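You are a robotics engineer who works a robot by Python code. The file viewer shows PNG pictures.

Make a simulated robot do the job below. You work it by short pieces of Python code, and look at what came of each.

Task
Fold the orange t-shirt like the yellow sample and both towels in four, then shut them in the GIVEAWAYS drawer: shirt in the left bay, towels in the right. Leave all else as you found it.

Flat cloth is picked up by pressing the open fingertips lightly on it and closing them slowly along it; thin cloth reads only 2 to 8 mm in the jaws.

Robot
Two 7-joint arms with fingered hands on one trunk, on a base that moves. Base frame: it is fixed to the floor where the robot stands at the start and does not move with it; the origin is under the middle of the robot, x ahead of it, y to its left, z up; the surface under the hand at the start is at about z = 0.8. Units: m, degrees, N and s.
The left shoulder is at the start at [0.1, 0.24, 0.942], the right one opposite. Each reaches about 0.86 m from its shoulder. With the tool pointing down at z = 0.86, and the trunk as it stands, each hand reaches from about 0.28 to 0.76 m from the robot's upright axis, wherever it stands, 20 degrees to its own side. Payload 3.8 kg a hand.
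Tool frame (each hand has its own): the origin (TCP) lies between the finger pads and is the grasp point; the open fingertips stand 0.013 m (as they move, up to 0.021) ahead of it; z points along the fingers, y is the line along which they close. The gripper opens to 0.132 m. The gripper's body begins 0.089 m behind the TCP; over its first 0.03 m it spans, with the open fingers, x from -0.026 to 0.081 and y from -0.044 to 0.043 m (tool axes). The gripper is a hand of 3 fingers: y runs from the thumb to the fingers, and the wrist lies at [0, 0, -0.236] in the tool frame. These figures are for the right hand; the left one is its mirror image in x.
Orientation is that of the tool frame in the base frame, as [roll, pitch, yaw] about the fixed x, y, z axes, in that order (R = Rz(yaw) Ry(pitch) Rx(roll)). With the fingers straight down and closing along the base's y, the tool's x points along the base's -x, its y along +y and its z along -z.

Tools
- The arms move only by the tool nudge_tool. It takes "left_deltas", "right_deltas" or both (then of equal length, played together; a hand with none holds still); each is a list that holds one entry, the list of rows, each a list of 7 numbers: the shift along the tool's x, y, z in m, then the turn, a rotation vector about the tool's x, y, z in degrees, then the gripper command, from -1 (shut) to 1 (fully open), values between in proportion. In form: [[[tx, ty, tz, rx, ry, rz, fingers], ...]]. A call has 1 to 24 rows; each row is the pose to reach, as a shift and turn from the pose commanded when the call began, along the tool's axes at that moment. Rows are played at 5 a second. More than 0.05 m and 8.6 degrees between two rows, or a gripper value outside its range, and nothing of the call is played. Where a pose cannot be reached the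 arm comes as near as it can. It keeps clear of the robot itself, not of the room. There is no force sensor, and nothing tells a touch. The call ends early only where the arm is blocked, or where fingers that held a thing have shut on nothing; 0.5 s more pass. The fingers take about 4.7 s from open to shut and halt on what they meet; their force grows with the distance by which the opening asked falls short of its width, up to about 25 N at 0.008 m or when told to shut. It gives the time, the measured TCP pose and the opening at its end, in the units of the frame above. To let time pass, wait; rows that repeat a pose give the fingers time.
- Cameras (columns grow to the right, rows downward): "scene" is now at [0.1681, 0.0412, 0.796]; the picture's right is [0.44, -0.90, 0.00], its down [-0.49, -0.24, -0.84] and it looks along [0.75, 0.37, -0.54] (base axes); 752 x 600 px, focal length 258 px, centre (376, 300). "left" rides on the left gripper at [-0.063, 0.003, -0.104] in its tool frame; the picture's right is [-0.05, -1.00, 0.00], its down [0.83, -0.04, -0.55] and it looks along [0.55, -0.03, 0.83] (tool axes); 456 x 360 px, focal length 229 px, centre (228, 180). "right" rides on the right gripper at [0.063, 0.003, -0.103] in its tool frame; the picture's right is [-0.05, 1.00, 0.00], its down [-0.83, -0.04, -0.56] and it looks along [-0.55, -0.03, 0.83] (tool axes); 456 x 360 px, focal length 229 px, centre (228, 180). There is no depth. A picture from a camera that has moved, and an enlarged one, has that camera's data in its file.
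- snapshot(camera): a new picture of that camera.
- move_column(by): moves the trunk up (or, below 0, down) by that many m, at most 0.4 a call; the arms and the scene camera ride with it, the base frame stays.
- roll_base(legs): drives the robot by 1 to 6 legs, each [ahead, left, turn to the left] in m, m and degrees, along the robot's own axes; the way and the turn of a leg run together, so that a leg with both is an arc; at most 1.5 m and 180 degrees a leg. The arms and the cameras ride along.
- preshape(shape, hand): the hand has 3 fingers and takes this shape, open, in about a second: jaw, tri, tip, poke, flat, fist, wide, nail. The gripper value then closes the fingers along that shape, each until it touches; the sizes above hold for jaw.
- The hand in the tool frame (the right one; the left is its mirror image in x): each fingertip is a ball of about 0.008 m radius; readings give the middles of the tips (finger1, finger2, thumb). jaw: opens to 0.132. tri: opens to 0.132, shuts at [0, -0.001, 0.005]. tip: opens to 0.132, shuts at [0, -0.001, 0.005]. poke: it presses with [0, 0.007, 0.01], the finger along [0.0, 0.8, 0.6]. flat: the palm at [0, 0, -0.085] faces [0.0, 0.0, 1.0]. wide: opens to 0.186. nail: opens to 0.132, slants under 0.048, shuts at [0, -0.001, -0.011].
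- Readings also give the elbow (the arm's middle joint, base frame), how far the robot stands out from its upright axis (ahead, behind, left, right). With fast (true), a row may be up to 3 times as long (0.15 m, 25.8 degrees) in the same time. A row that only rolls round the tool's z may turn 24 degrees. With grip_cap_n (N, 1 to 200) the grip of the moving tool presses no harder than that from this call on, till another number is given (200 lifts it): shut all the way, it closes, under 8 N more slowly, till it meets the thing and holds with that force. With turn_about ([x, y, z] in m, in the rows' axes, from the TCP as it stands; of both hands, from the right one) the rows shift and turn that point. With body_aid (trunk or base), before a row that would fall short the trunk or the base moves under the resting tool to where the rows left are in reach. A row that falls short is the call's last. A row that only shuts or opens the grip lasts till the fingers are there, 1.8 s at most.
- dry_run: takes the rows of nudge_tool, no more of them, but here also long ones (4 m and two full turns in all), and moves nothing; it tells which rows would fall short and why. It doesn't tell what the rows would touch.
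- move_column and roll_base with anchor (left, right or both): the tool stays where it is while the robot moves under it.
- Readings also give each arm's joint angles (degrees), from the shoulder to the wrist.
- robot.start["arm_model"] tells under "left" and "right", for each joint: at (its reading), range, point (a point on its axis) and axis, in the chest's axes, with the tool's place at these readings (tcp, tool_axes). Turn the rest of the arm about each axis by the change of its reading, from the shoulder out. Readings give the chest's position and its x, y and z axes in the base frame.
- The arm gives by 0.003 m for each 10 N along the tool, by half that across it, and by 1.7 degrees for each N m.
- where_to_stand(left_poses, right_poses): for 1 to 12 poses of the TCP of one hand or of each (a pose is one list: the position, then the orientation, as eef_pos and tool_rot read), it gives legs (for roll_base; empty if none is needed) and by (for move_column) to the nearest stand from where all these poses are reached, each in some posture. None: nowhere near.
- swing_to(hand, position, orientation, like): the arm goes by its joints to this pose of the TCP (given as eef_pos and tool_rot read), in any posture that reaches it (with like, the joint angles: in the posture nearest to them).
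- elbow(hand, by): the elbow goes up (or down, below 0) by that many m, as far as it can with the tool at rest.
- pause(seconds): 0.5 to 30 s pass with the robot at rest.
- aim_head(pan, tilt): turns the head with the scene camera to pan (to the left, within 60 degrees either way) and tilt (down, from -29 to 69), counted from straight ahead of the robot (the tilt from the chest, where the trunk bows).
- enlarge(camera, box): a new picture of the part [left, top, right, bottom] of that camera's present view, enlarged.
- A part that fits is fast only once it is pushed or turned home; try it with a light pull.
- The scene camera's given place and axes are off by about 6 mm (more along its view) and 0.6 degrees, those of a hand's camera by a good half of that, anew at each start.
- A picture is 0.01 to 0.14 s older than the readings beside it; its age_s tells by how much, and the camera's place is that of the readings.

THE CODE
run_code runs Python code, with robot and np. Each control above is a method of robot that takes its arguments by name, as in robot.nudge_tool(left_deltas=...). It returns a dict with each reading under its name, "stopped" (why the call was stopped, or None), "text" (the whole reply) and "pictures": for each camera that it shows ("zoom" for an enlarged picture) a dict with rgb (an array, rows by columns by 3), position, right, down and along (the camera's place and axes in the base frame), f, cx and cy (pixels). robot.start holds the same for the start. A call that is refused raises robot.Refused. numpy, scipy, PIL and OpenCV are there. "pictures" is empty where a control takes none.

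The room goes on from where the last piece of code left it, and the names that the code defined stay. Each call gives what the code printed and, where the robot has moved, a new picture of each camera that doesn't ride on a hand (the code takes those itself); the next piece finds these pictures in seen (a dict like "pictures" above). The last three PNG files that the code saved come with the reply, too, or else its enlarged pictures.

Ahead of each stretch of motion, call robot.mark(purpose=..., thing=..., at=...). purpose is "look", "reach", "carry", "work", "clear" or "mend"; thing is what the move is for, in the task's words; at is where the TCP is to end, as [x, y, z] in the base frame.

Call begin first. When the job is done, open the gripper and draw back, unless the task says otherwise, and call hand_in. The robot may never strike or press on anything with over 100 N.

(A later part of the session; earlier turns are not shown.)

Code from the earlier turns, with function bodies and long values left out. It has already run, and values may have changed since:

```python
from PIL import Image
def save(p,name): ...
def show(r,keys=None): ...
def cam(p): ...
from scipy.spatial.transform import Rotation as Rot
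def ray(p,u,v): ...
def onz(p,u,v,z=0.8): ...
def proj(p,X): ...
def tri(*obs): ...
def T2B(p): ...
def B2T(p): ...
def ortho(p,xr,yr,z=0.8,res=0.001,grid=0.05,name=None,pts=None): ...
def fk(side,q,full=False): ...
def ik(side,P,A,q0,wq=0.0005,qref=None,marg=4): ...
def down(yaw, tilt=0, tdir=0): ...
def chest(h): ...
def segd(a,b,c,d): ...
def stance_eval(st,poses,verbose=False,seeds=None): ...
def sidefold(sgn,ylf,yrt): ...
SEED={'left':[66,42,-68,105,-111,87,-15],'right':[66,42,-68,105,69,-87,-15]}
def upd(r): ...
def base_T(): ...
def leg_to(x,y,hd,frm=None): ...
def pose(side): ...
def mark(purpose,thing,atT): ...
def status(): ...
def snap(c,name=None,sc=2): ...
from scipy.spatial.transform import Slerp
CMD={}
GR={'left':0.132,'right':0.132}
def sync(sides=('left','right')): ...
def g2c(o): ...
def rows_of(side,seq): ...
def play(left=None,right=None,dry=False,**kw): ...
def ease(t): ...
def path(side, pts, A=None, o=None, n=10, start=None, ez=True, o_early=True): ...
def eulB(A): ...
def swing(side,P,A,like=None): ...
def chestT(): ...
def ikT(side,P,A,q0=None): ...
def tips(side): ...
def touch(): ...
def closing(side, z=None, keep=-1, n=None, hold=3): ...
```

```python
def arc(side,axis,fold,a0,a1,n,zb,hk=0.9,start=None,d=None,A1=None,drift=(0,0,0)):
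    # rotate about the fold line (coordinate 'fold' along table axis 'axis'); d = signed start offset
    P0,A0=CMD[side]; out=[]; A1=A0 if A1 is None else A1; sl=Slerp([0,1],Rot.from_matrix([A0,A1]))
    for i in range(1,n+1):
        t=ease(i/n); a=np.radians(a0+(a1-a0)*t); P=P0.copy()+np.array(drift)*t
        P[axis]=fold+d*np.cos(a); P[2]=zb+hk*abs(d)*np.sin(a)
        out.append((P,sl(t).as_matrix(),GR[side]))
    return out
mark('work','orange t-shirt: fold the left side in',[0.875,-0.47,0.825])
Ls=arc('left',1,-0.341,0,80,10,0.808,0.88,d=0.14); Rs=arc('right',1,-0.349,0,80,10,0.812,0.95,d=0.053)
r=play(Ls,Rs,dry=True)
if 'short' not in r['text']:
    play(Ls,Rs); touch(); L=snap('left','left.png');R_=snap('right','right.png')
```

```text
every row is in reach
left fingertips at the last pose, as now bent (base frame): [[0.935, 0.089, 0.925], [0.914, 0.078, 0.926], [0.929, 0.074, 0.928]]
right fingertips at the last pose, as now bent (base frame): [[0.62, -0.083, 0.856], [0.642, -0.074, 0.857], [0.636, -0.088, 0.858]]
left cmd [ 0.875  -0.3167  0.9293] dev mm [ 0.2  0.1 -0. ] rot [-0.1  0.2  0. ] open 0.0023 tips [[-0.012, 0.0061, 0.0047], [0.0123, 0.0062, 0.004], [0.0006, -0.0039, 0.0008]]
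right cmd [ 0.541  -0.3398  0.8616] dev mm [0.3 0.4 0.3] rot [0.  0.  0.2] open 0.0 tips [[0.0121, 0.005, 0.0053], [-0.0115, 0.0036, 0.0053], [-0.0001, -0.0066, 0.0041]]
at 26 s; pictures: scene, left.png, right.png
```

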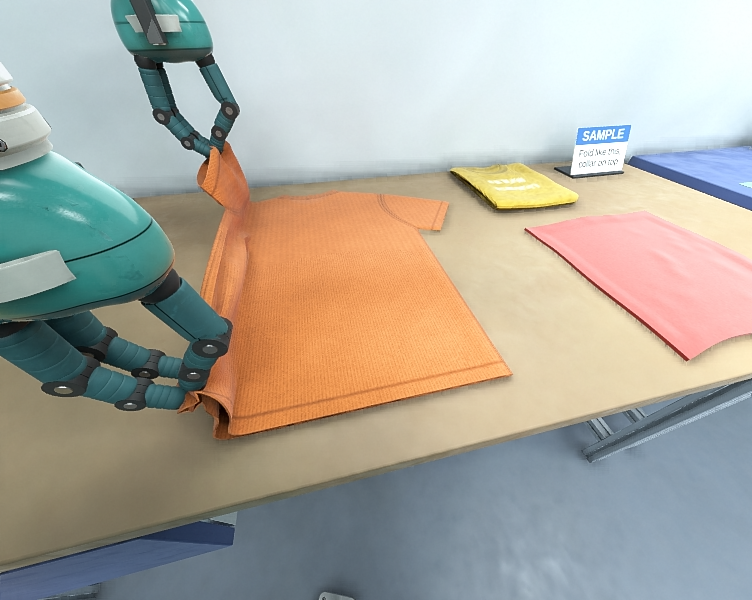

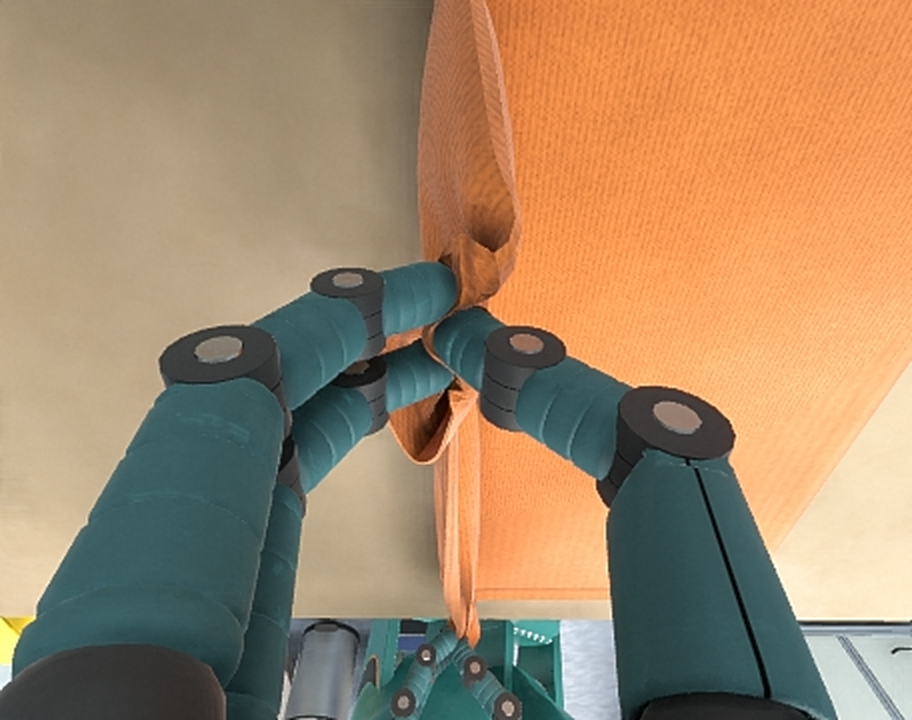

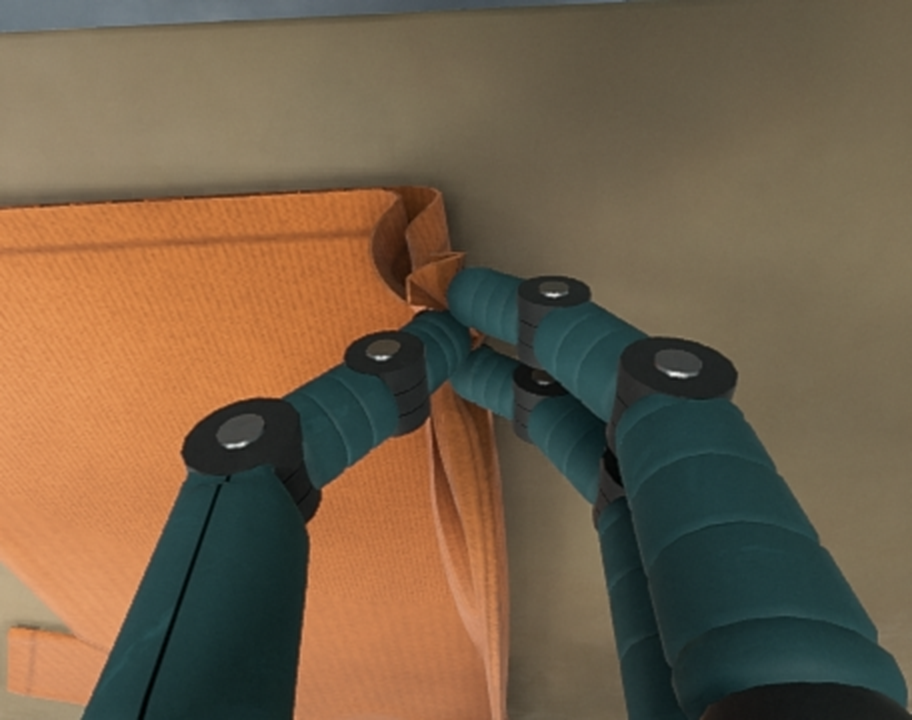

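```python
Ls=arc('left',1,-0.338,80,177,12,0.815,0.85,d=0.133,A1=down(90,25,55)); Rs=arc('right',1,-0.347,80,172,12,0.816,0.95,d=0.046,A1=down(90,25,90))
print(Ls[-1][0],Rs[-1][0])
r=play(Ls,Rs,dry=True)
if 'short' not in r['text']:
    play(Ls,Rs); touch(); L=snap('left','left.png');R_=snap('right','right.png'); ortho(snap('scene'),(0.45,1.1),(-0.8,-0.1),z=0.805,name='o1.png')
```

```text
[ 0.875      -0.47081773  0.82091658] [ 0.541      -0.39255233  0.82208186]
every row is in reach
left fingertips at the last pose, as now bent (base frame): [[1.0, -0.051, 0.822], [0.979, -0.06, 0.816], [0.993, -0.065, 0.819]]
right fingertips at the last pose, as now bent (base frame): [[0.641, -0.129, 0.819], [0.664, -0.12, 0.819], [0.657, -0.134, 0.816]]
left cmd [ 0.875  -0.4708  0.8209] dev mm [0.4 0.4 0.5] rot [-0.1  0.  -0.2] open 0.0023 tips [[-0.012, 0.0061, 0.0047], [0.0123, 0.0062, 0.004], [0.0006, -0.0039, 0.0008]]
right cmd [ 0.541  -0.3926  0.8221] dev mm [0.2 0.3 0.5] rot [-0.2 -0.1  0.1] open 0.0 tips [[0.0121, 0.005, 0.0053], [-0.0115, 0.0036, 0.0053], [-0.0001, -0.0066, 0.0041]]
at 29 s; pictures: scene, left.png, right.png, o1.png
```

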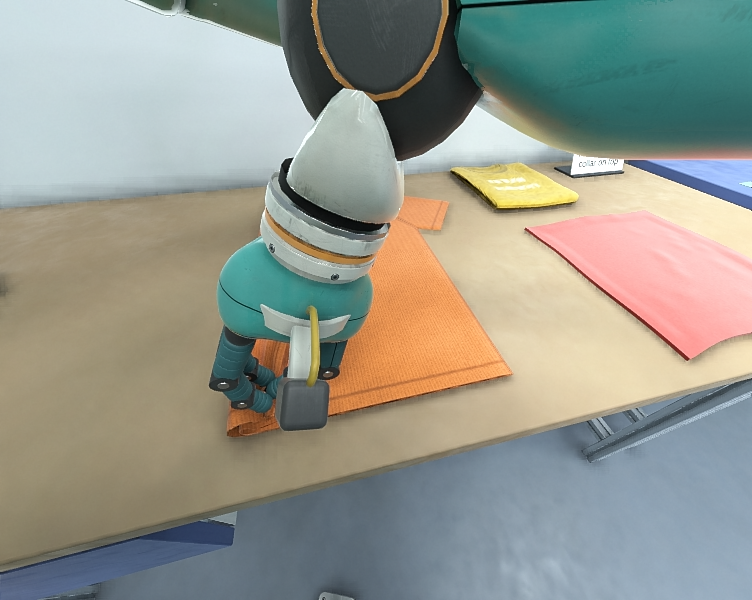

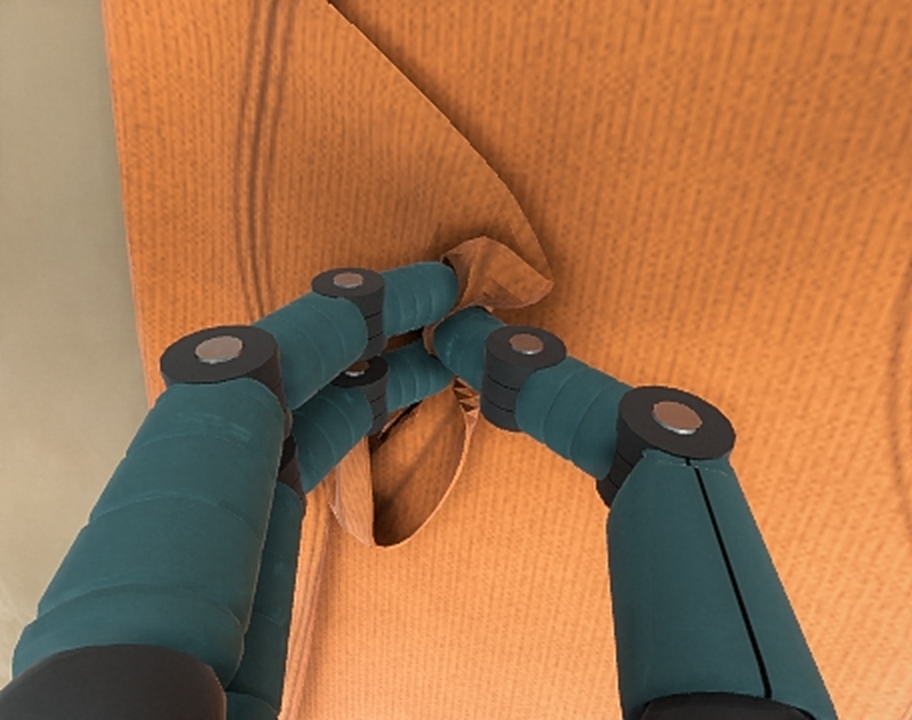

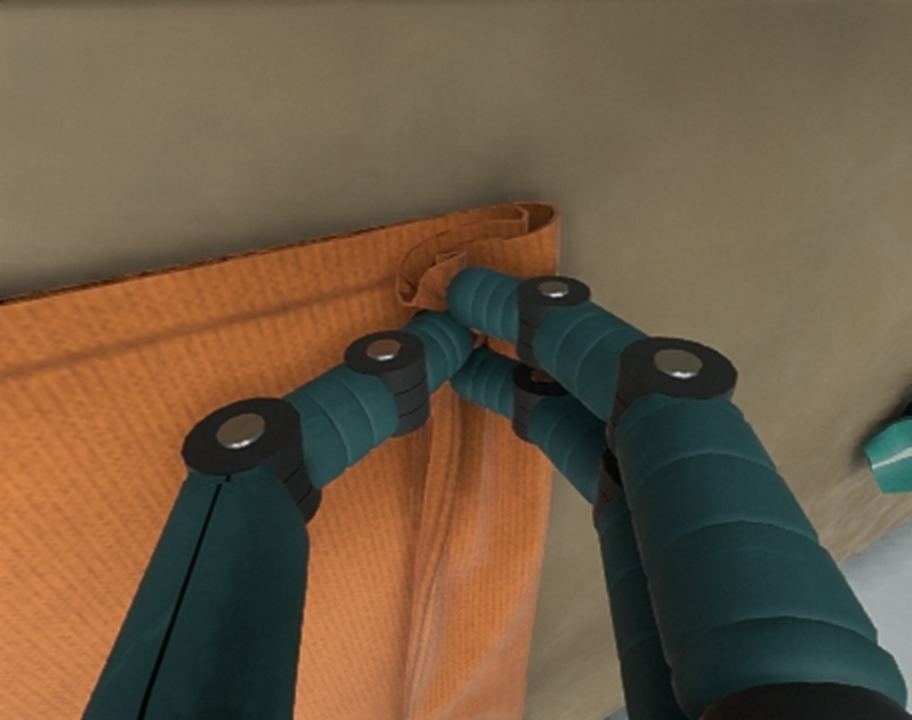

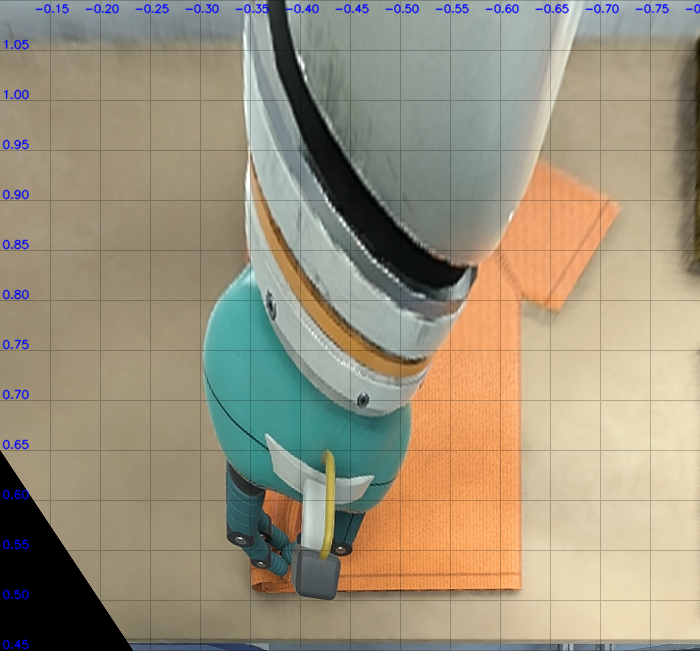

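```python
for uv in [(104,0),(125,200),(145,380)]: print('L fold',np.round(B2T(onz(L,uv[0]/2,uv[1]/2,0.805)),4))
for uv in [(559,212),(550,470),(525,700)]: print('R fold',np.round(B2T(onz(R_,uv[0]/2,uv[1]/2,0.805)),4))
z=robot.enlarge(camera='right',box=[170,80,300,200])['pictures']['zoom']; save(z,'z1.png')
z=robot.enlarge(camera='left',box=[140,100,320,300])['pictures']['zoom']; save(z,'z2.png')
```

```text
L fold [ 0.9599 -0.3373  0.805 ]
L fold [ 0.8994 -0.3339  0.805 ]
L fold [ 0.8277 -0.3304  0.805 ]
R fold [ 0.519  -0.3499  0.805 ]
R fold [ 0.6309 -0.345   0.805 ]
R fold [ 0.8653 -0.3492  0.805 ]
at 29 s; pictures: z1.png, z2.png
```

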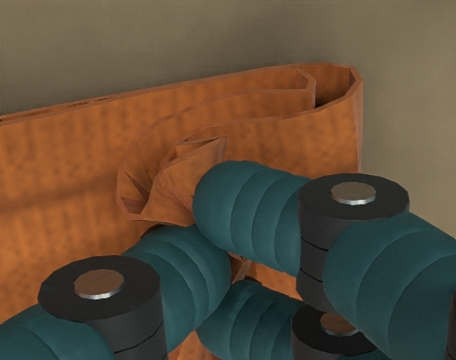

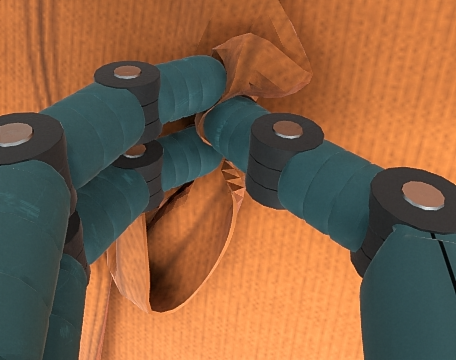

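```python
def tipoff(o,which): return np.array([0,which*(o/2+0.008),0.005])
def stroke(side,which,dirv,dist,ztip,A1,o1=0.03,n1=5,n2=5):
    # the trailing tip (which=+1 fingers, -1 thumb) stays, then strokes along dirv
    P0,A0=CMD[side]; F0=P0+A0@tipoff(0,which); sl=Slerp([0,1],Rot.from_matrix([A0,A1])); out=[]
    for i in range(1,n1+1):
        t=i/n1; o=o1*t; A=sl(min(1,1.2*t)).as_matrix(); F=F0.copy(); F[2]+= (ztip-F0[2])*t
        out.append((F-A@tipoff(o,which),A,max(o,0.008)))
    for i in range(1,n2+1):
        G=F+np.array(dirv)*dist*i/n2; out.append((G-A1@tipoff(o1,which),A1,o1))
    return out
def then(side,seq,pts,A=None,o=None,n=5,**kw): return seq+path(side,pts,A,o,n,start=seq[-1],**kw)
mark('clear','orange t-shirt',[0.86,-0.53,0.89])
Ls=stroke('left',1,[0,-1,0],0.04,0.814,down(90,12,0)); Rs=stroke('right',1,[0,-1,0],0.04,0.818,down(90))
Ls=then('left',Ls,[Ls[-1][0]+[-0.005,-0.01,0.07]],o=0.04,n=4); Rs=then('right',Rs,[Rs[-1][0]+[0,-0.03,0.07]],o=0.038,n=4)
r=play(Ls,Rs,dry=True)
if 'short' not in r['text']:
    play(Ls,Rs); status(); L=snap('left','left.png');R_=snap('right','right.png')
```

```text
every row is in reach
left fingertips at the last pose, as now bent (base frame): [[1.023, -0.111, 0.887], [1.001, -0.121, 0.882], [1.016, -0.126, 0.888]]
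right fingertips at the last pose, as now bent (base frame): [[0.677, -0.207, 0.887], [0.699, -0.197, 0.888], [0.693, -0.212, 0.889]]
t 32.4 stopped None base [  0.23   -0.399 -24.5  ] chest z 1.1824
  left [ 0.8703 -0.5344  0.8892] y [-0.  1.  0.] z [ 0.21  0.   -0.98] open 0.039 q [84.0, 27.9, -66.5, 50.0, -110.7, 81.4, -26.6]
  right [ 0.5404 -0.4764  0.8928] y [0. 1. 0.] z [-0.  0. -1.] open 0.0374 q [87.4, 23.0, -77.1, 107.2, 80.7, -87.2, -12.9]
at 32 s; pictures: scene, left.png, right.png
```

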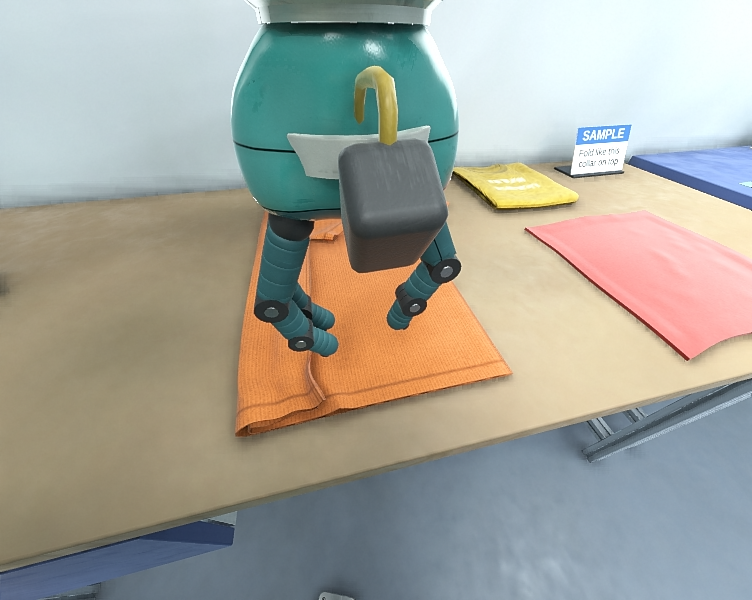

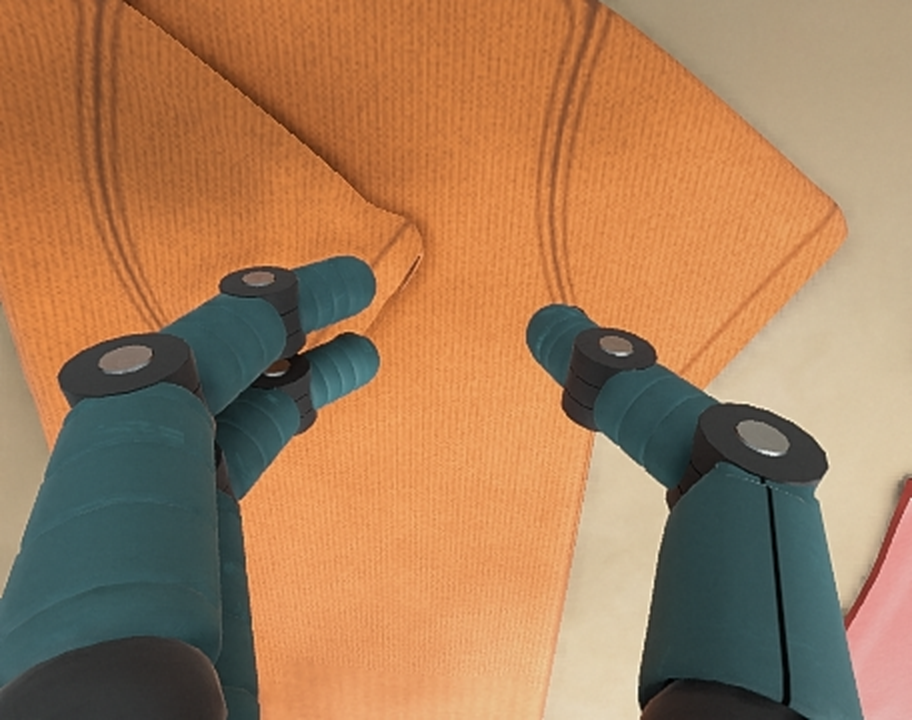

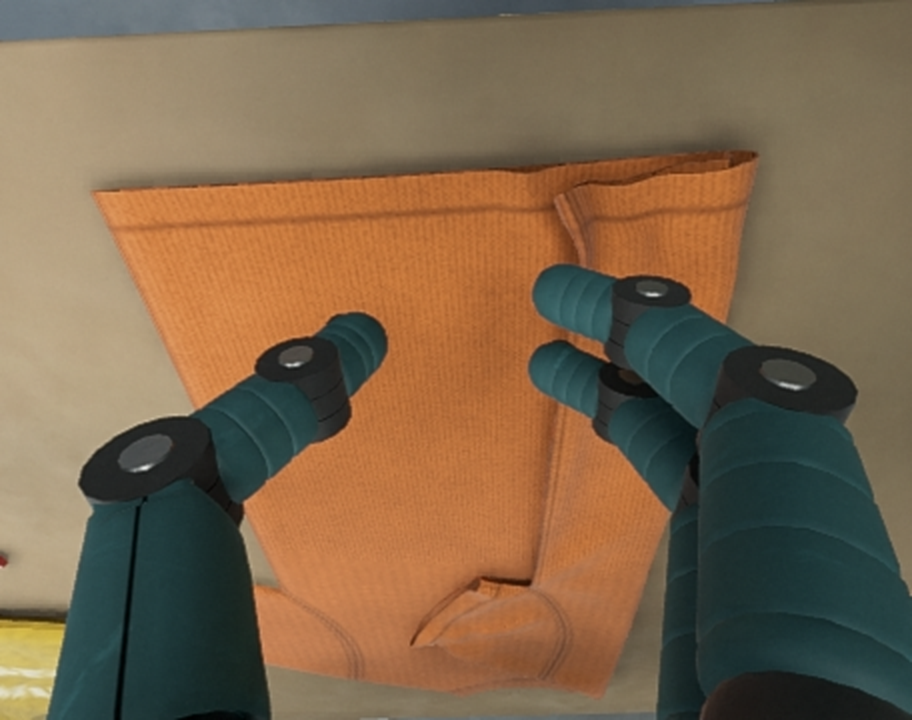

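```python
ortho(R_,(0.45,1.05),(-0.8,-0.25),z=0.804,name='o1.png')
for n,uv in [('cuff hi',(848,232)),('cuff hi2',(838,202)),('cuff',(706,388)),('sleeve tip L',(423,245))]: print('L',n,np.round(B2T(onz(L,uv[0]/2,uv[1]/2,0.799)),4))
for n,uv in [('hemR',(92,192)),('fold',(757,153)),('fold top',(602,695))]: print('R',n,np.round(B2T(onz(R_,uv[0]/2,uv[1]/2,0.803)),4))
ps=[{'left':([0.875,-0.695,0.81],down(90)),'right':([0.541,-0.605,0.81],down(90))},{'left':([0.875,-0.54,0.93],down(90)),'right':([0.541,-0.54,0.865],down(90))},{'left':([0.875,-0.41,0.82],down(90,25,-90)),'right':([0.541,-0.49,0.82],down(90,25,-90))},{'left':([0.875,-0.35,0.89],down(90)),'right':([0.541,-0.42,0.89],down(90))}]
for st in [(0.24,-0.61,-25,1.18),(0.25,-0.60,-28,1.18),(0.25,-0.63,-24.5,1.18)]:
    print(st,stance_eval(st,ps,True,SEED))
```

```text
L cuff hi [ 0.8971 -0.7048  0.799 ]
L cuff hi2 [ 0.9091 -0.6959  0.799 ]
L cuff [ 0.8198 -0.6618  0.799 ]
L sleeve tip L [ 0.8821 -0.5197  0.799 ]
R hemR [ 0.516  -0.6227  0.803 ]
R fold [ 0.5161 -0.3576  0.803 ]
R fold top [ 1.0111 -0.3577  0.803 ]
left [ 0.88 -0.7   0.81] [  77.   28.  -63.   39. -105.   81.  -40.] 0.0 0.0 elbow [ 0.66 -0.49  1.1 ]
right [ 0.54 -0.6   0.81] [ 75.   4. -77.  94.  65. -92. -12.] 0.0 0.0 elbow [ 0.45 -0.89  1.05]
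left [ 0.88 -0.54  0.93] [ 73.  60. -56.  75. -97.  92. -36.] 0.0 0.0 elbow [ 0.67 -0.32  1.16]
right [ 0.54 -0.54  0.86] [ 82.  -6. -72.  88.  68. -96.  -9.] 0.0 0.0 elbow [ 0.47 -0.83  1.08]
left [ 0.88 -0.41  0.82] [ 40.  71. -38.  69. -77.  68. -70.] 0.0 0.0 elbow [ 0.6 -0.2  1.1]
right [ 0.54 -0.49  0.82] [101. -19. -90.  70.  84. -88.  -6.] 0.03 10.2 elbow [ 0.47 -0.74  1.15]
left [ 0.88 -0.35  0.89] [ 51.  78. -45.  78. -94.  85. -55.] 0.0 0.0 elbow [ 0.62 -0.2   1.15]
right [ 0.54 -0.42  0.89] [120. -19. -90.  67. 108. -67. -10.] 0.007 2.1 elbow [ 0.46 -0.71  1.23]
(0.24, -0.61, -25, 1.18) (np.float64(0.071), [np.float64(0.18), np.float64(0.25), np.float64(0.27), np.float64(0.24)])
left [ 0.88 -0.7   0.81] [  74.   34.  -62.   49. -105.   82.  -34.] 0.0 0.0 elbow [ 0.69 -0.47  1.1 ]
right [ 0.54 -0.6   0.81] [ 76.   4. -78.  96.  65. -91. -13.] 0.0 0.0 elbow [ 0.45 -0.89  1.05]
left [ 0.88 -0.54  0.93] [ 70.  65. -55.  81. -95.  92. -32.] 0.0 0.0 elbow [ 0.69 -0.3   1.16]
right [ 0.54 -0.54  0.86] [ 82.  -6. -73.  90.  69. -96.  -9.] 0.0 0.0 elbow [ 0.47 -0.83  1.08]
left [ 0.88 -0.41  0.82] [ 34.  77. -39.  76. -73.  63. -67.] 0.0 0.0 elbow [ 0.62 -0.18  1.12]
right [ 0.54 -0.49  0.82] [101. -19. -90.  73.  83. -88.  -5.] 0.031 10.3 elbow [ 0.47 -0.74  1.15]
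left [ 0.88 -0.35  0.89] [ 46.  84. -44.  84. -91.  82. -51.] 0.0 0.0 elbow [ 0.63 -0.19  1.17]
right [ 0.54 -0.42  0.89] [122. -19. -90.  70. 108. -65.  -9.] 0.007 2.1 elbow [ 0.46 -0.7   1.24]
(0.25, -0.6, -28, 1.18) (np.float64(0.072), [np.float64(0.21), np.float64(0.27), np.float64(0.29), np.float64(0.26)])
left [ 0.88 -0.7   0.81] [  74.   33.  -63.   49. -105.   82.  -36.] 0.0 0.0 elbow [ 0.68 -0.47  1.1 ]
right [ 0.54 -0.6   0.81] [ 76.   2. -79.  94.  65. -91.  -9.] 0.0 0.0 elbow [ 0.47 -0.89  1.05]
left [ 0.88 -0.54  0.93] [ 71.  63. -56.  79. -96.  92. -36.] 0.0 0.0 elbow [ 0.68 -0.32  1.16]
right [ 0.54 -0.54  0.86] [ 83.  -8. -73.  87.  69. -95.  -6.] 0.0 0.0 elbow [ 0.48 -0.83  1.08]
left [ 0.88 -0.41  0.82] [ 38.  74. -39.  71. -75.  67. -71.] 0.0 0.0 elbow [ 0.6  -0.21  1.11]
right [ 0.54 -0.49  0.82] [102. -19. -90.  72.  86. -85.  -3.] 0.036 12.3 elbow [ 0.48 -0.75  1.15]
left [ 0.88 -0.35  0.89] [ 49.  81. -45.  80. -92.  84. -56.] 0.0 0.0 elbow [ 0.61 -0.21  1.16]
right [ 0.54 -0.42  0.89] [122. -19. -90.  69. 108. -64.  -7.] 0.013 4.0 elbow [ 0.47 -0.72  1.24]
(0.25, -0.63, -24.5, 1.18) (np.float64(0.085), [np.float64(0.2), np.float64(0.26), np.float64(0.27), np.float64(0.25)])
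at 32 s; pictures: o1.png
```

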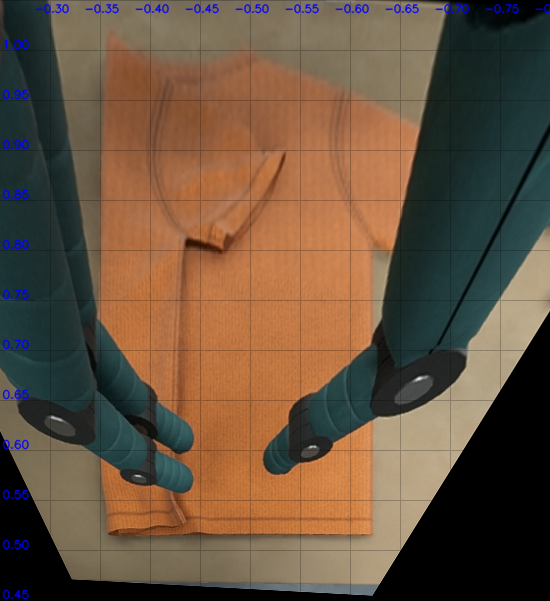

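```python
def drive(x,y,hd,**kw):
    r=upd(robot.roll_base(legs=[leg_to(x,y,hd)],**kw)); sync(); return r
mark('reach','orange t-shirt, right sleeve and hem corner',[0.875,-0.685,0.84])
drive(0.245,-0.58,-25); status()
Ls=path('left',[[0.877,-0.683,0.835]],down(90),0.04,6); Rs=path('right',[[0.541,-0.604,0.838]],down(90),0.038,6)
r=play(Ls,Rs,dry=True)
if 'short' not in r['text']:
    play(Ls,Rs); touch(); L=snap('left','left.png');R_=snap('right','right.png')
```

```text
t 34.5 stopped None base [  0.244  -0.574 -24.6  ] chest z 1.1825
  left [ 0.8829 -0.72    0.8893] y [0. 1. 0.] z [ 0.21 -0.   -0.98] open 0.039 q [84.1, 27.8, -66.5, 49.9, -110.7, 81.4, -26.6]
  right [ 0.5543 -0.6593  0.8931] y [0.01 1.   0.  ] z [ 0.  0. -1.] open 0.0374 q [87.5, 22.8, -77.1, 107.0, 80.8, -87.4, -12.9]
every row is in reach
left fingertips at the last pose, as now bent (base frame): [[1.082, -0.224, 0.83], [1.06, -0.234, 0.83], [1.095, -0.281, 0.831]]
right fingertips at the last pose, as now bent (base frame): [[0.722, -0.304, 0.833], [0.744, -0.294, 0.833], [0.756, -0.349, 0.834]]
left cmd [ 0.877 -0.683  0.835] dev mm [-0.5 -0.8  0.2] rot [ 0.   0.1 -0.1] open 0.039 tips [[-0.0118, 0.028, 0.0043], [0.0116, 0.0274, 0.005], [0.0002, -0.029, 0.0037]]
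right cmd [ 0.541 -0.604  0.838] dev mm [-0.2 -0.8 -0.1] rot [-0.1  0.1  0. ] open 0.0374 tips [[0.0116, 0.0272, 0.0054], [-0.0117, 0.0274, 0.0051], [0.0001, -0.0283, 0.0049]]
at 36 s; pictures: scene, left.png, right.png
```

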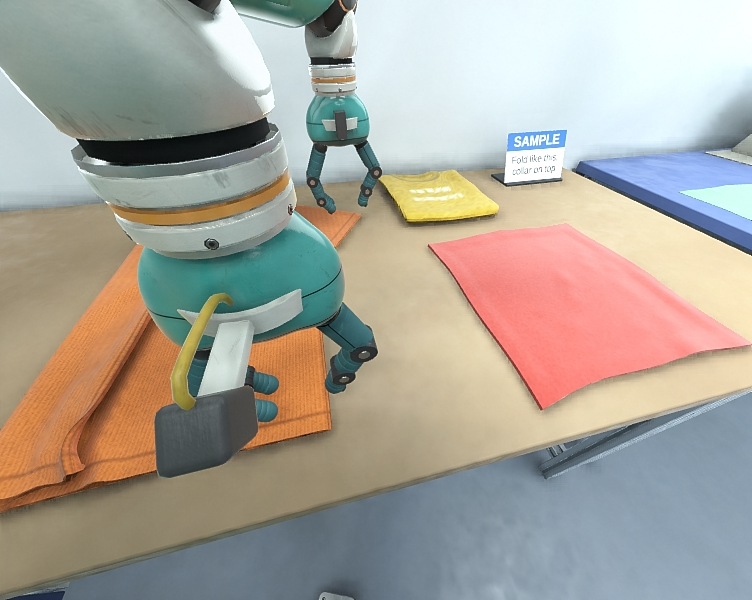

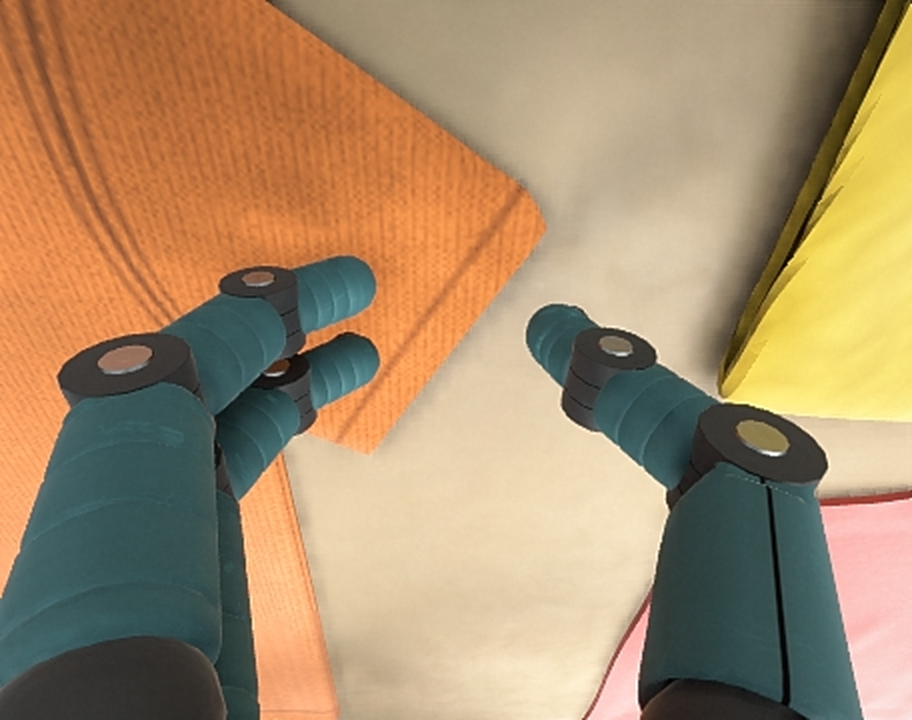

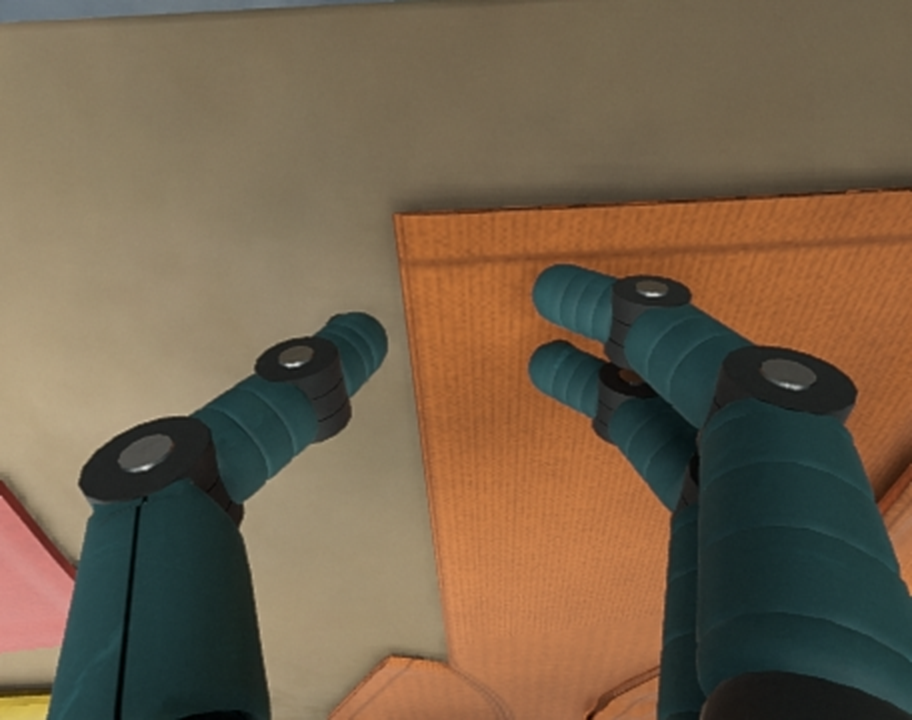

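```python
for n,uv in [('cuff hi',(547,232)),('cuff lo',(369,454))]: print('L',n,np.round(B2T(onz(L,uv[0]/2,uv[1]/2,0.799)),4))
for n,uv in [('hemR',(394,213)),('side',(433,550))]: print('R',n,np.round(B2T(onz(R_,uv[0]/2,uv[1]/2,0.803)),4))
def devz(s_): return pose(s_)[0][2]-CMD[s_][0][2]
def settle(sides,want=0.0015,maxd=0.012):
    # lower until each hand is held up by about 'want'
    z0={s_:CMD[s_][0][2] for s_ in sides}
    for it in range(5):
        todo={s_:[(CMD[s_][0]-[0,0,0.003],CMD[s_][1],GR[s_])] for s_ in sides if devz(s_)<0.0011 and z0[s_]-CMD[s_][0][2]<maxd}
        if not todo: break
        play(**todo)
    return {s_:pose(s_)[0][2]-want for s_ in sides}
play(path('left',[[0.880,-0.680,0.807]],n=4),path('right',[[0.541,-0.603,0.8115]],n=4)); touch()
zc=settle(('left','right')); print(zc); touch()
play(closing('left',zc['left'],keep=1),closing('right',zc['right'],keep=1)); touch()
L=snap('left','left.png');R_=snap('right','right.png')
```

```text
L cuff hi [ 0.8952 -0.7107  0.799 ]
L cuff lo [ 0.7964 -0.6501  0.799 ]
R hemR [ 0.5165 -0.6224  0.803 ]
R side [ 0.6834 -0.6244  0.803 ]
left cmd [ 0.88  -0.68   0.807] dev mm [-0.3 -0.4  2.7] rot [ 0.2 -0.1 -0.1] open 0.0394 tips [[-0.012, 0.0275, 0.0044], [0.0123, 0.0272, 0.0051], [0.0002, -0.029, 0.0037]]
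right cmd [ 0.541  -0.603   0.8115] dev mm [-0.3  0.2  1.9] rot [0.2 0.  0.1] open 0.0374 tips [[0.012, 0.0256, 0.0057], [-0.0113, 0.0258, 0.0056], [0.0001, -0.0283, 0.0049]]
{'left': np.float64(0.8082), 'right': np.float64(0.8119000000000001)}
left cmd [ 0.88  -0.68   0.807] dev mm [-0.3 -0.4  2.7] rot [ 0.2 -0.1 -0.1] open 0.0394 tips [[-0.012, 0.0275, 0.0044], [0.0123, 0.0272, 0.0051], [0.0002, -0.029, 0.0037]]
right cmd [ 0.541  -0.603   0.8115] dev mm [-0.3  0.2  1.9] rot [0.2 0.  0.1] open 0.0374 tips [[0.012, 0.0256, 0.0057], [-0.0113, 0.0258, 0.0056], [0.0001, -0.0283, 0.0049]]
left cmd [ 0.88   -0.662   0.8082] dev mm [-0.2 -0.9  0.6] rot [ 0.1 -0.  -0.1] open 0.0055 tips [[-0.0121, 0.0073, 0.0028], [0.0125, 0.0064, 0.0044], [-0.0003, -0.004, 0.0002]]
right cmd [ 0.541  -0.586   0.8119] dev mm [-0.5 -0.6  0.8] rot [-0.  -0.   0.1] open 0.0 tips [[0.0115, 0.0006, 0.0023], [-0.012, 0.0002, 0.0021], [-0.0007, 0.0013, -0.0004]]
at 40 s; pictures: scene, left.png, right.png
```

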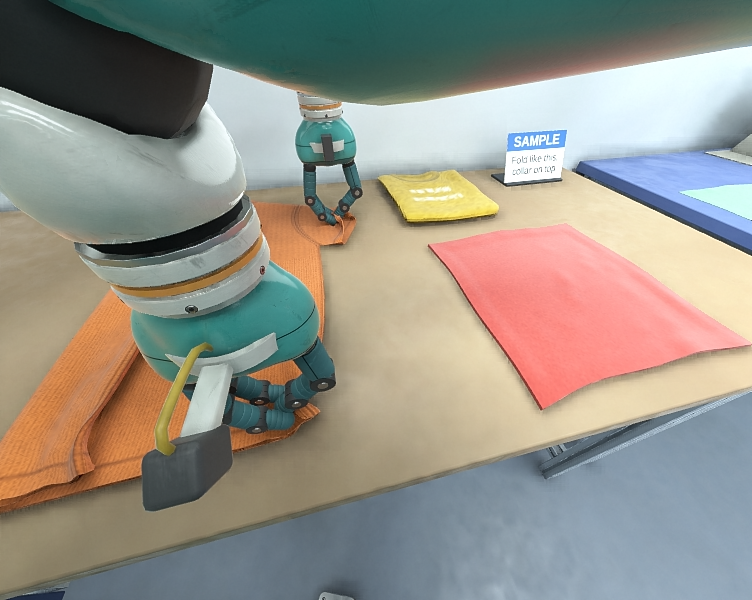

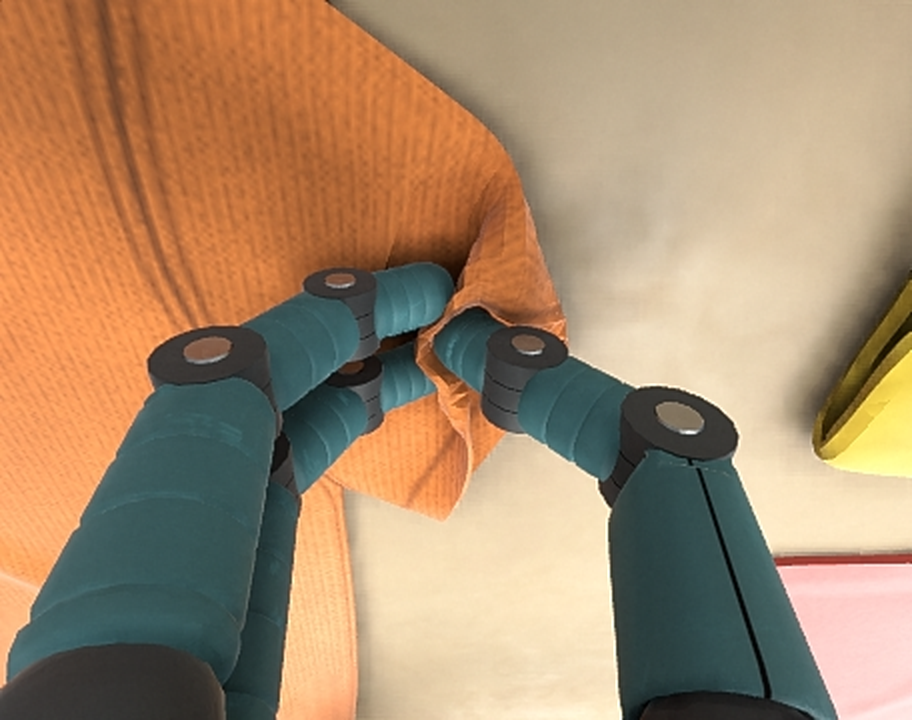

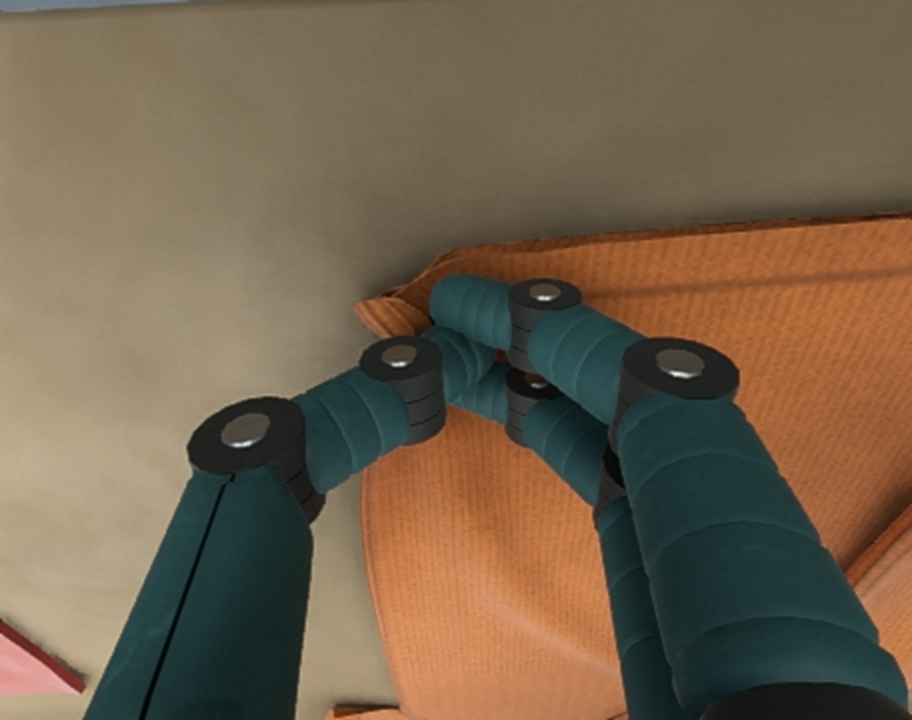

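```python
z=robot.enlarge(camera='right',box=[160,110,300,230])['pictures']['zoom']; Image.fromarray(z['rgb']).resize((912,720),Image.LANCZOS).save('z1.png')
z=robot.enlarge(camera='scene',box=[220,350,350,460])['pictures']['zoom']; save(z,'z2.png')
```

```text
at 40 s; pictures: z1.png, z2.png
```

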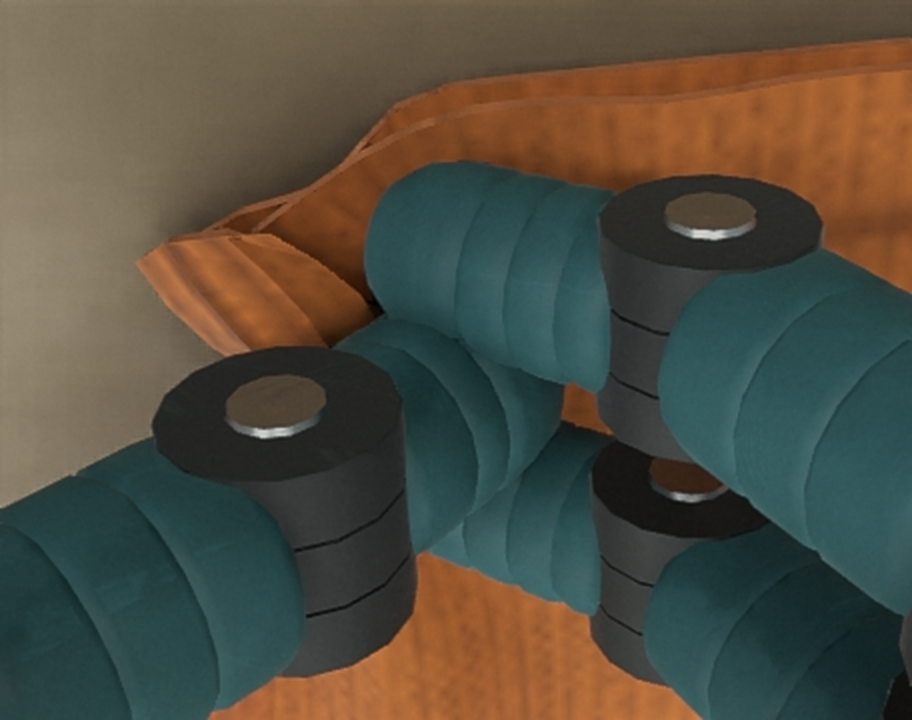

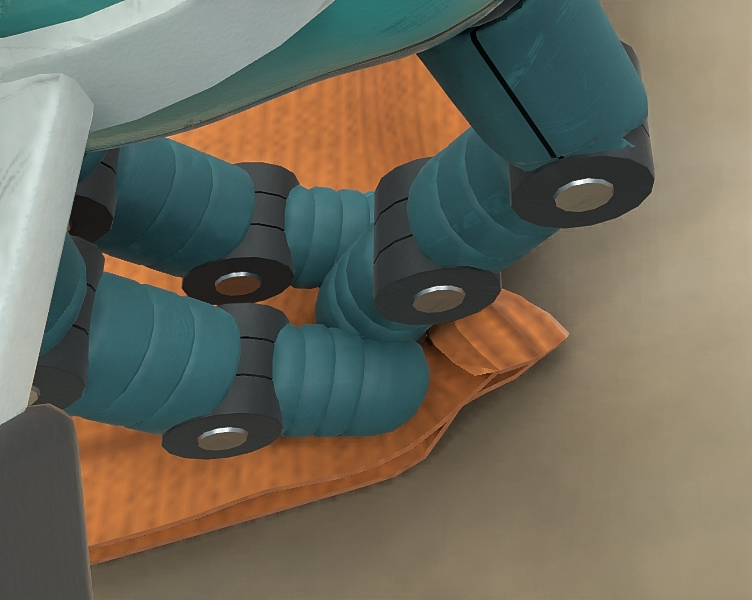

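```python
mark('work','orange t-shirt: fold the right side in',[0.88,-0.41,0.825])
play(path('left',[[0.88,-0.660,0.828]],n=3),path('right',[[0.541,-0.584,0.830]],n=3)); touch()
R_=snap('right','right.png')
z=robot.enlarge(camera='scene',box=[190,320,370,470])['pictures']['zoom']; save(z,'z2.png')
```

```text
left cmd [ 0.88  -0.66   0.828] dev mm [ 0.3 -0.5 -0.3] rot [ 0.1 -0.  -0.1] open 0.0055 tips [[-0.0121, 0.0073, 0.0028], [0.0125, 0.0064, 0.0044], [-0.0003, -0.004, 0.0002]]
right cmd [ 0.541 -0.584  0.83 ] dev mm [-0.1 -0.7  0.1] rot [-0.  -0.   0.1] open 0.0 tips [[0.0115, 0.0006, 0.0023], [-0.0123, 0.0005, 0.0034], [-0.0007, 0.0013, -0.0004]]
at 42 s; pictures: scene, right.png, z2.png
```

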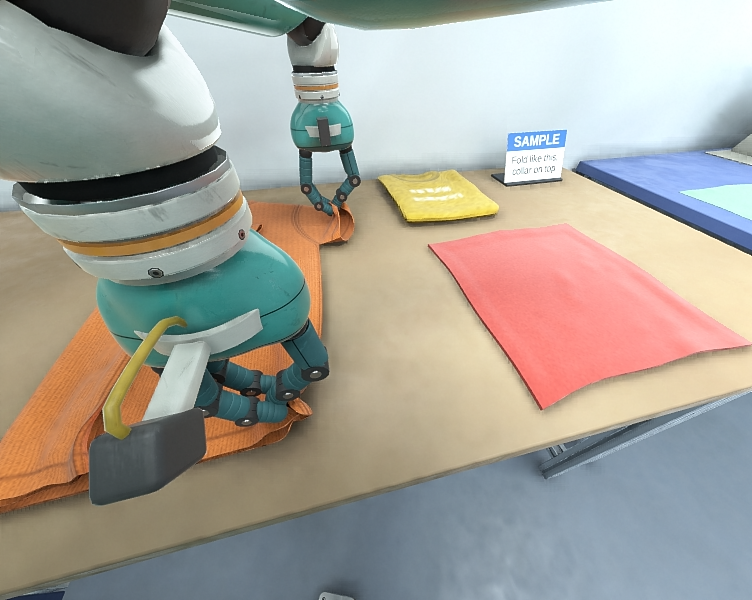

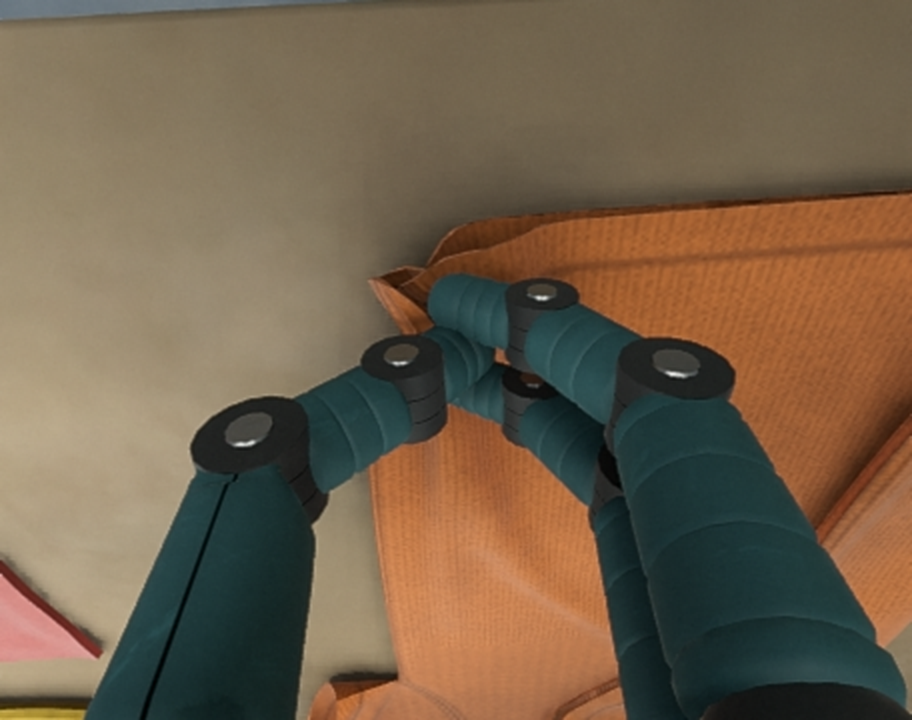

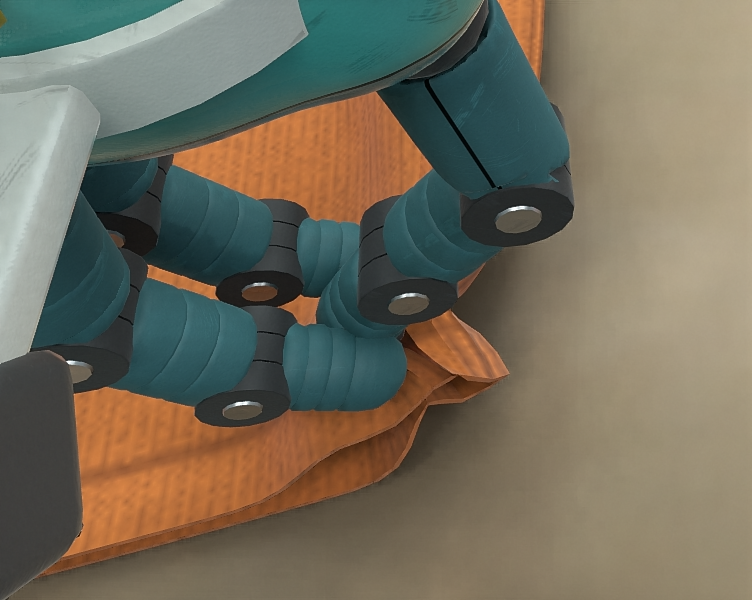

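```python
Ls=arc('left',1,-0.535,8,176,20,0.816,0.88,d=-0.127,A1=down(90,25,-90)); Rs=arc('right',1,-0.537,15,170,20,0.818,0.95,d=-0.049,A1=down(90,12,-90))
print(Ls[-1][0],Rs[-1][0])
r=play(Ls,Rs,dry=True)
if 'short' not in r['text']:
    play(Ls,Rs); touch(); L=snap('left','left.png');R_=snap('right','right.png')
```

```text
[ 0.88       -0.40830937  0.82379598] [ 0.541      -0.48874442  0.82608332]
every row is in reach
left fingertips at the last pose, as now bent (base frame): [[0.979, 0.006, 0.818], [0.958, -0.005, 0.818], [0.972, -0.007, 0.826]]
right fingertips at the last pose, as now bent (base frame): [[0.685, -0.223, 0.824], [0.707, -0.214, 0.823], [0.695, -0.217, 0.826]]
left cmd [ 0.88   -0.4083  0.8238] dev mm [-0.5 -1.1  0.3] rot [-0.  -0.1  0. ] open 0.0055 tips [[-0.0122, 0.0077, 0.0031], [0.0125, 0.0064, 0.0044], [-0.0003, -0.004, 0.0002]]
right cmd [ 0.541  -0.4887  0.8261] dev mm [-0.4 -0.6  0.3] rot [ 0.4  0.1 -0. ] open 0.0 tips [[0.0119, -0.0001, 0.0035], [-0.0123, -0.0011, 0.0032], [0.0, -0.0002, 0.0008]]
at 46 s; pictures: scene, left.png, right.png
```

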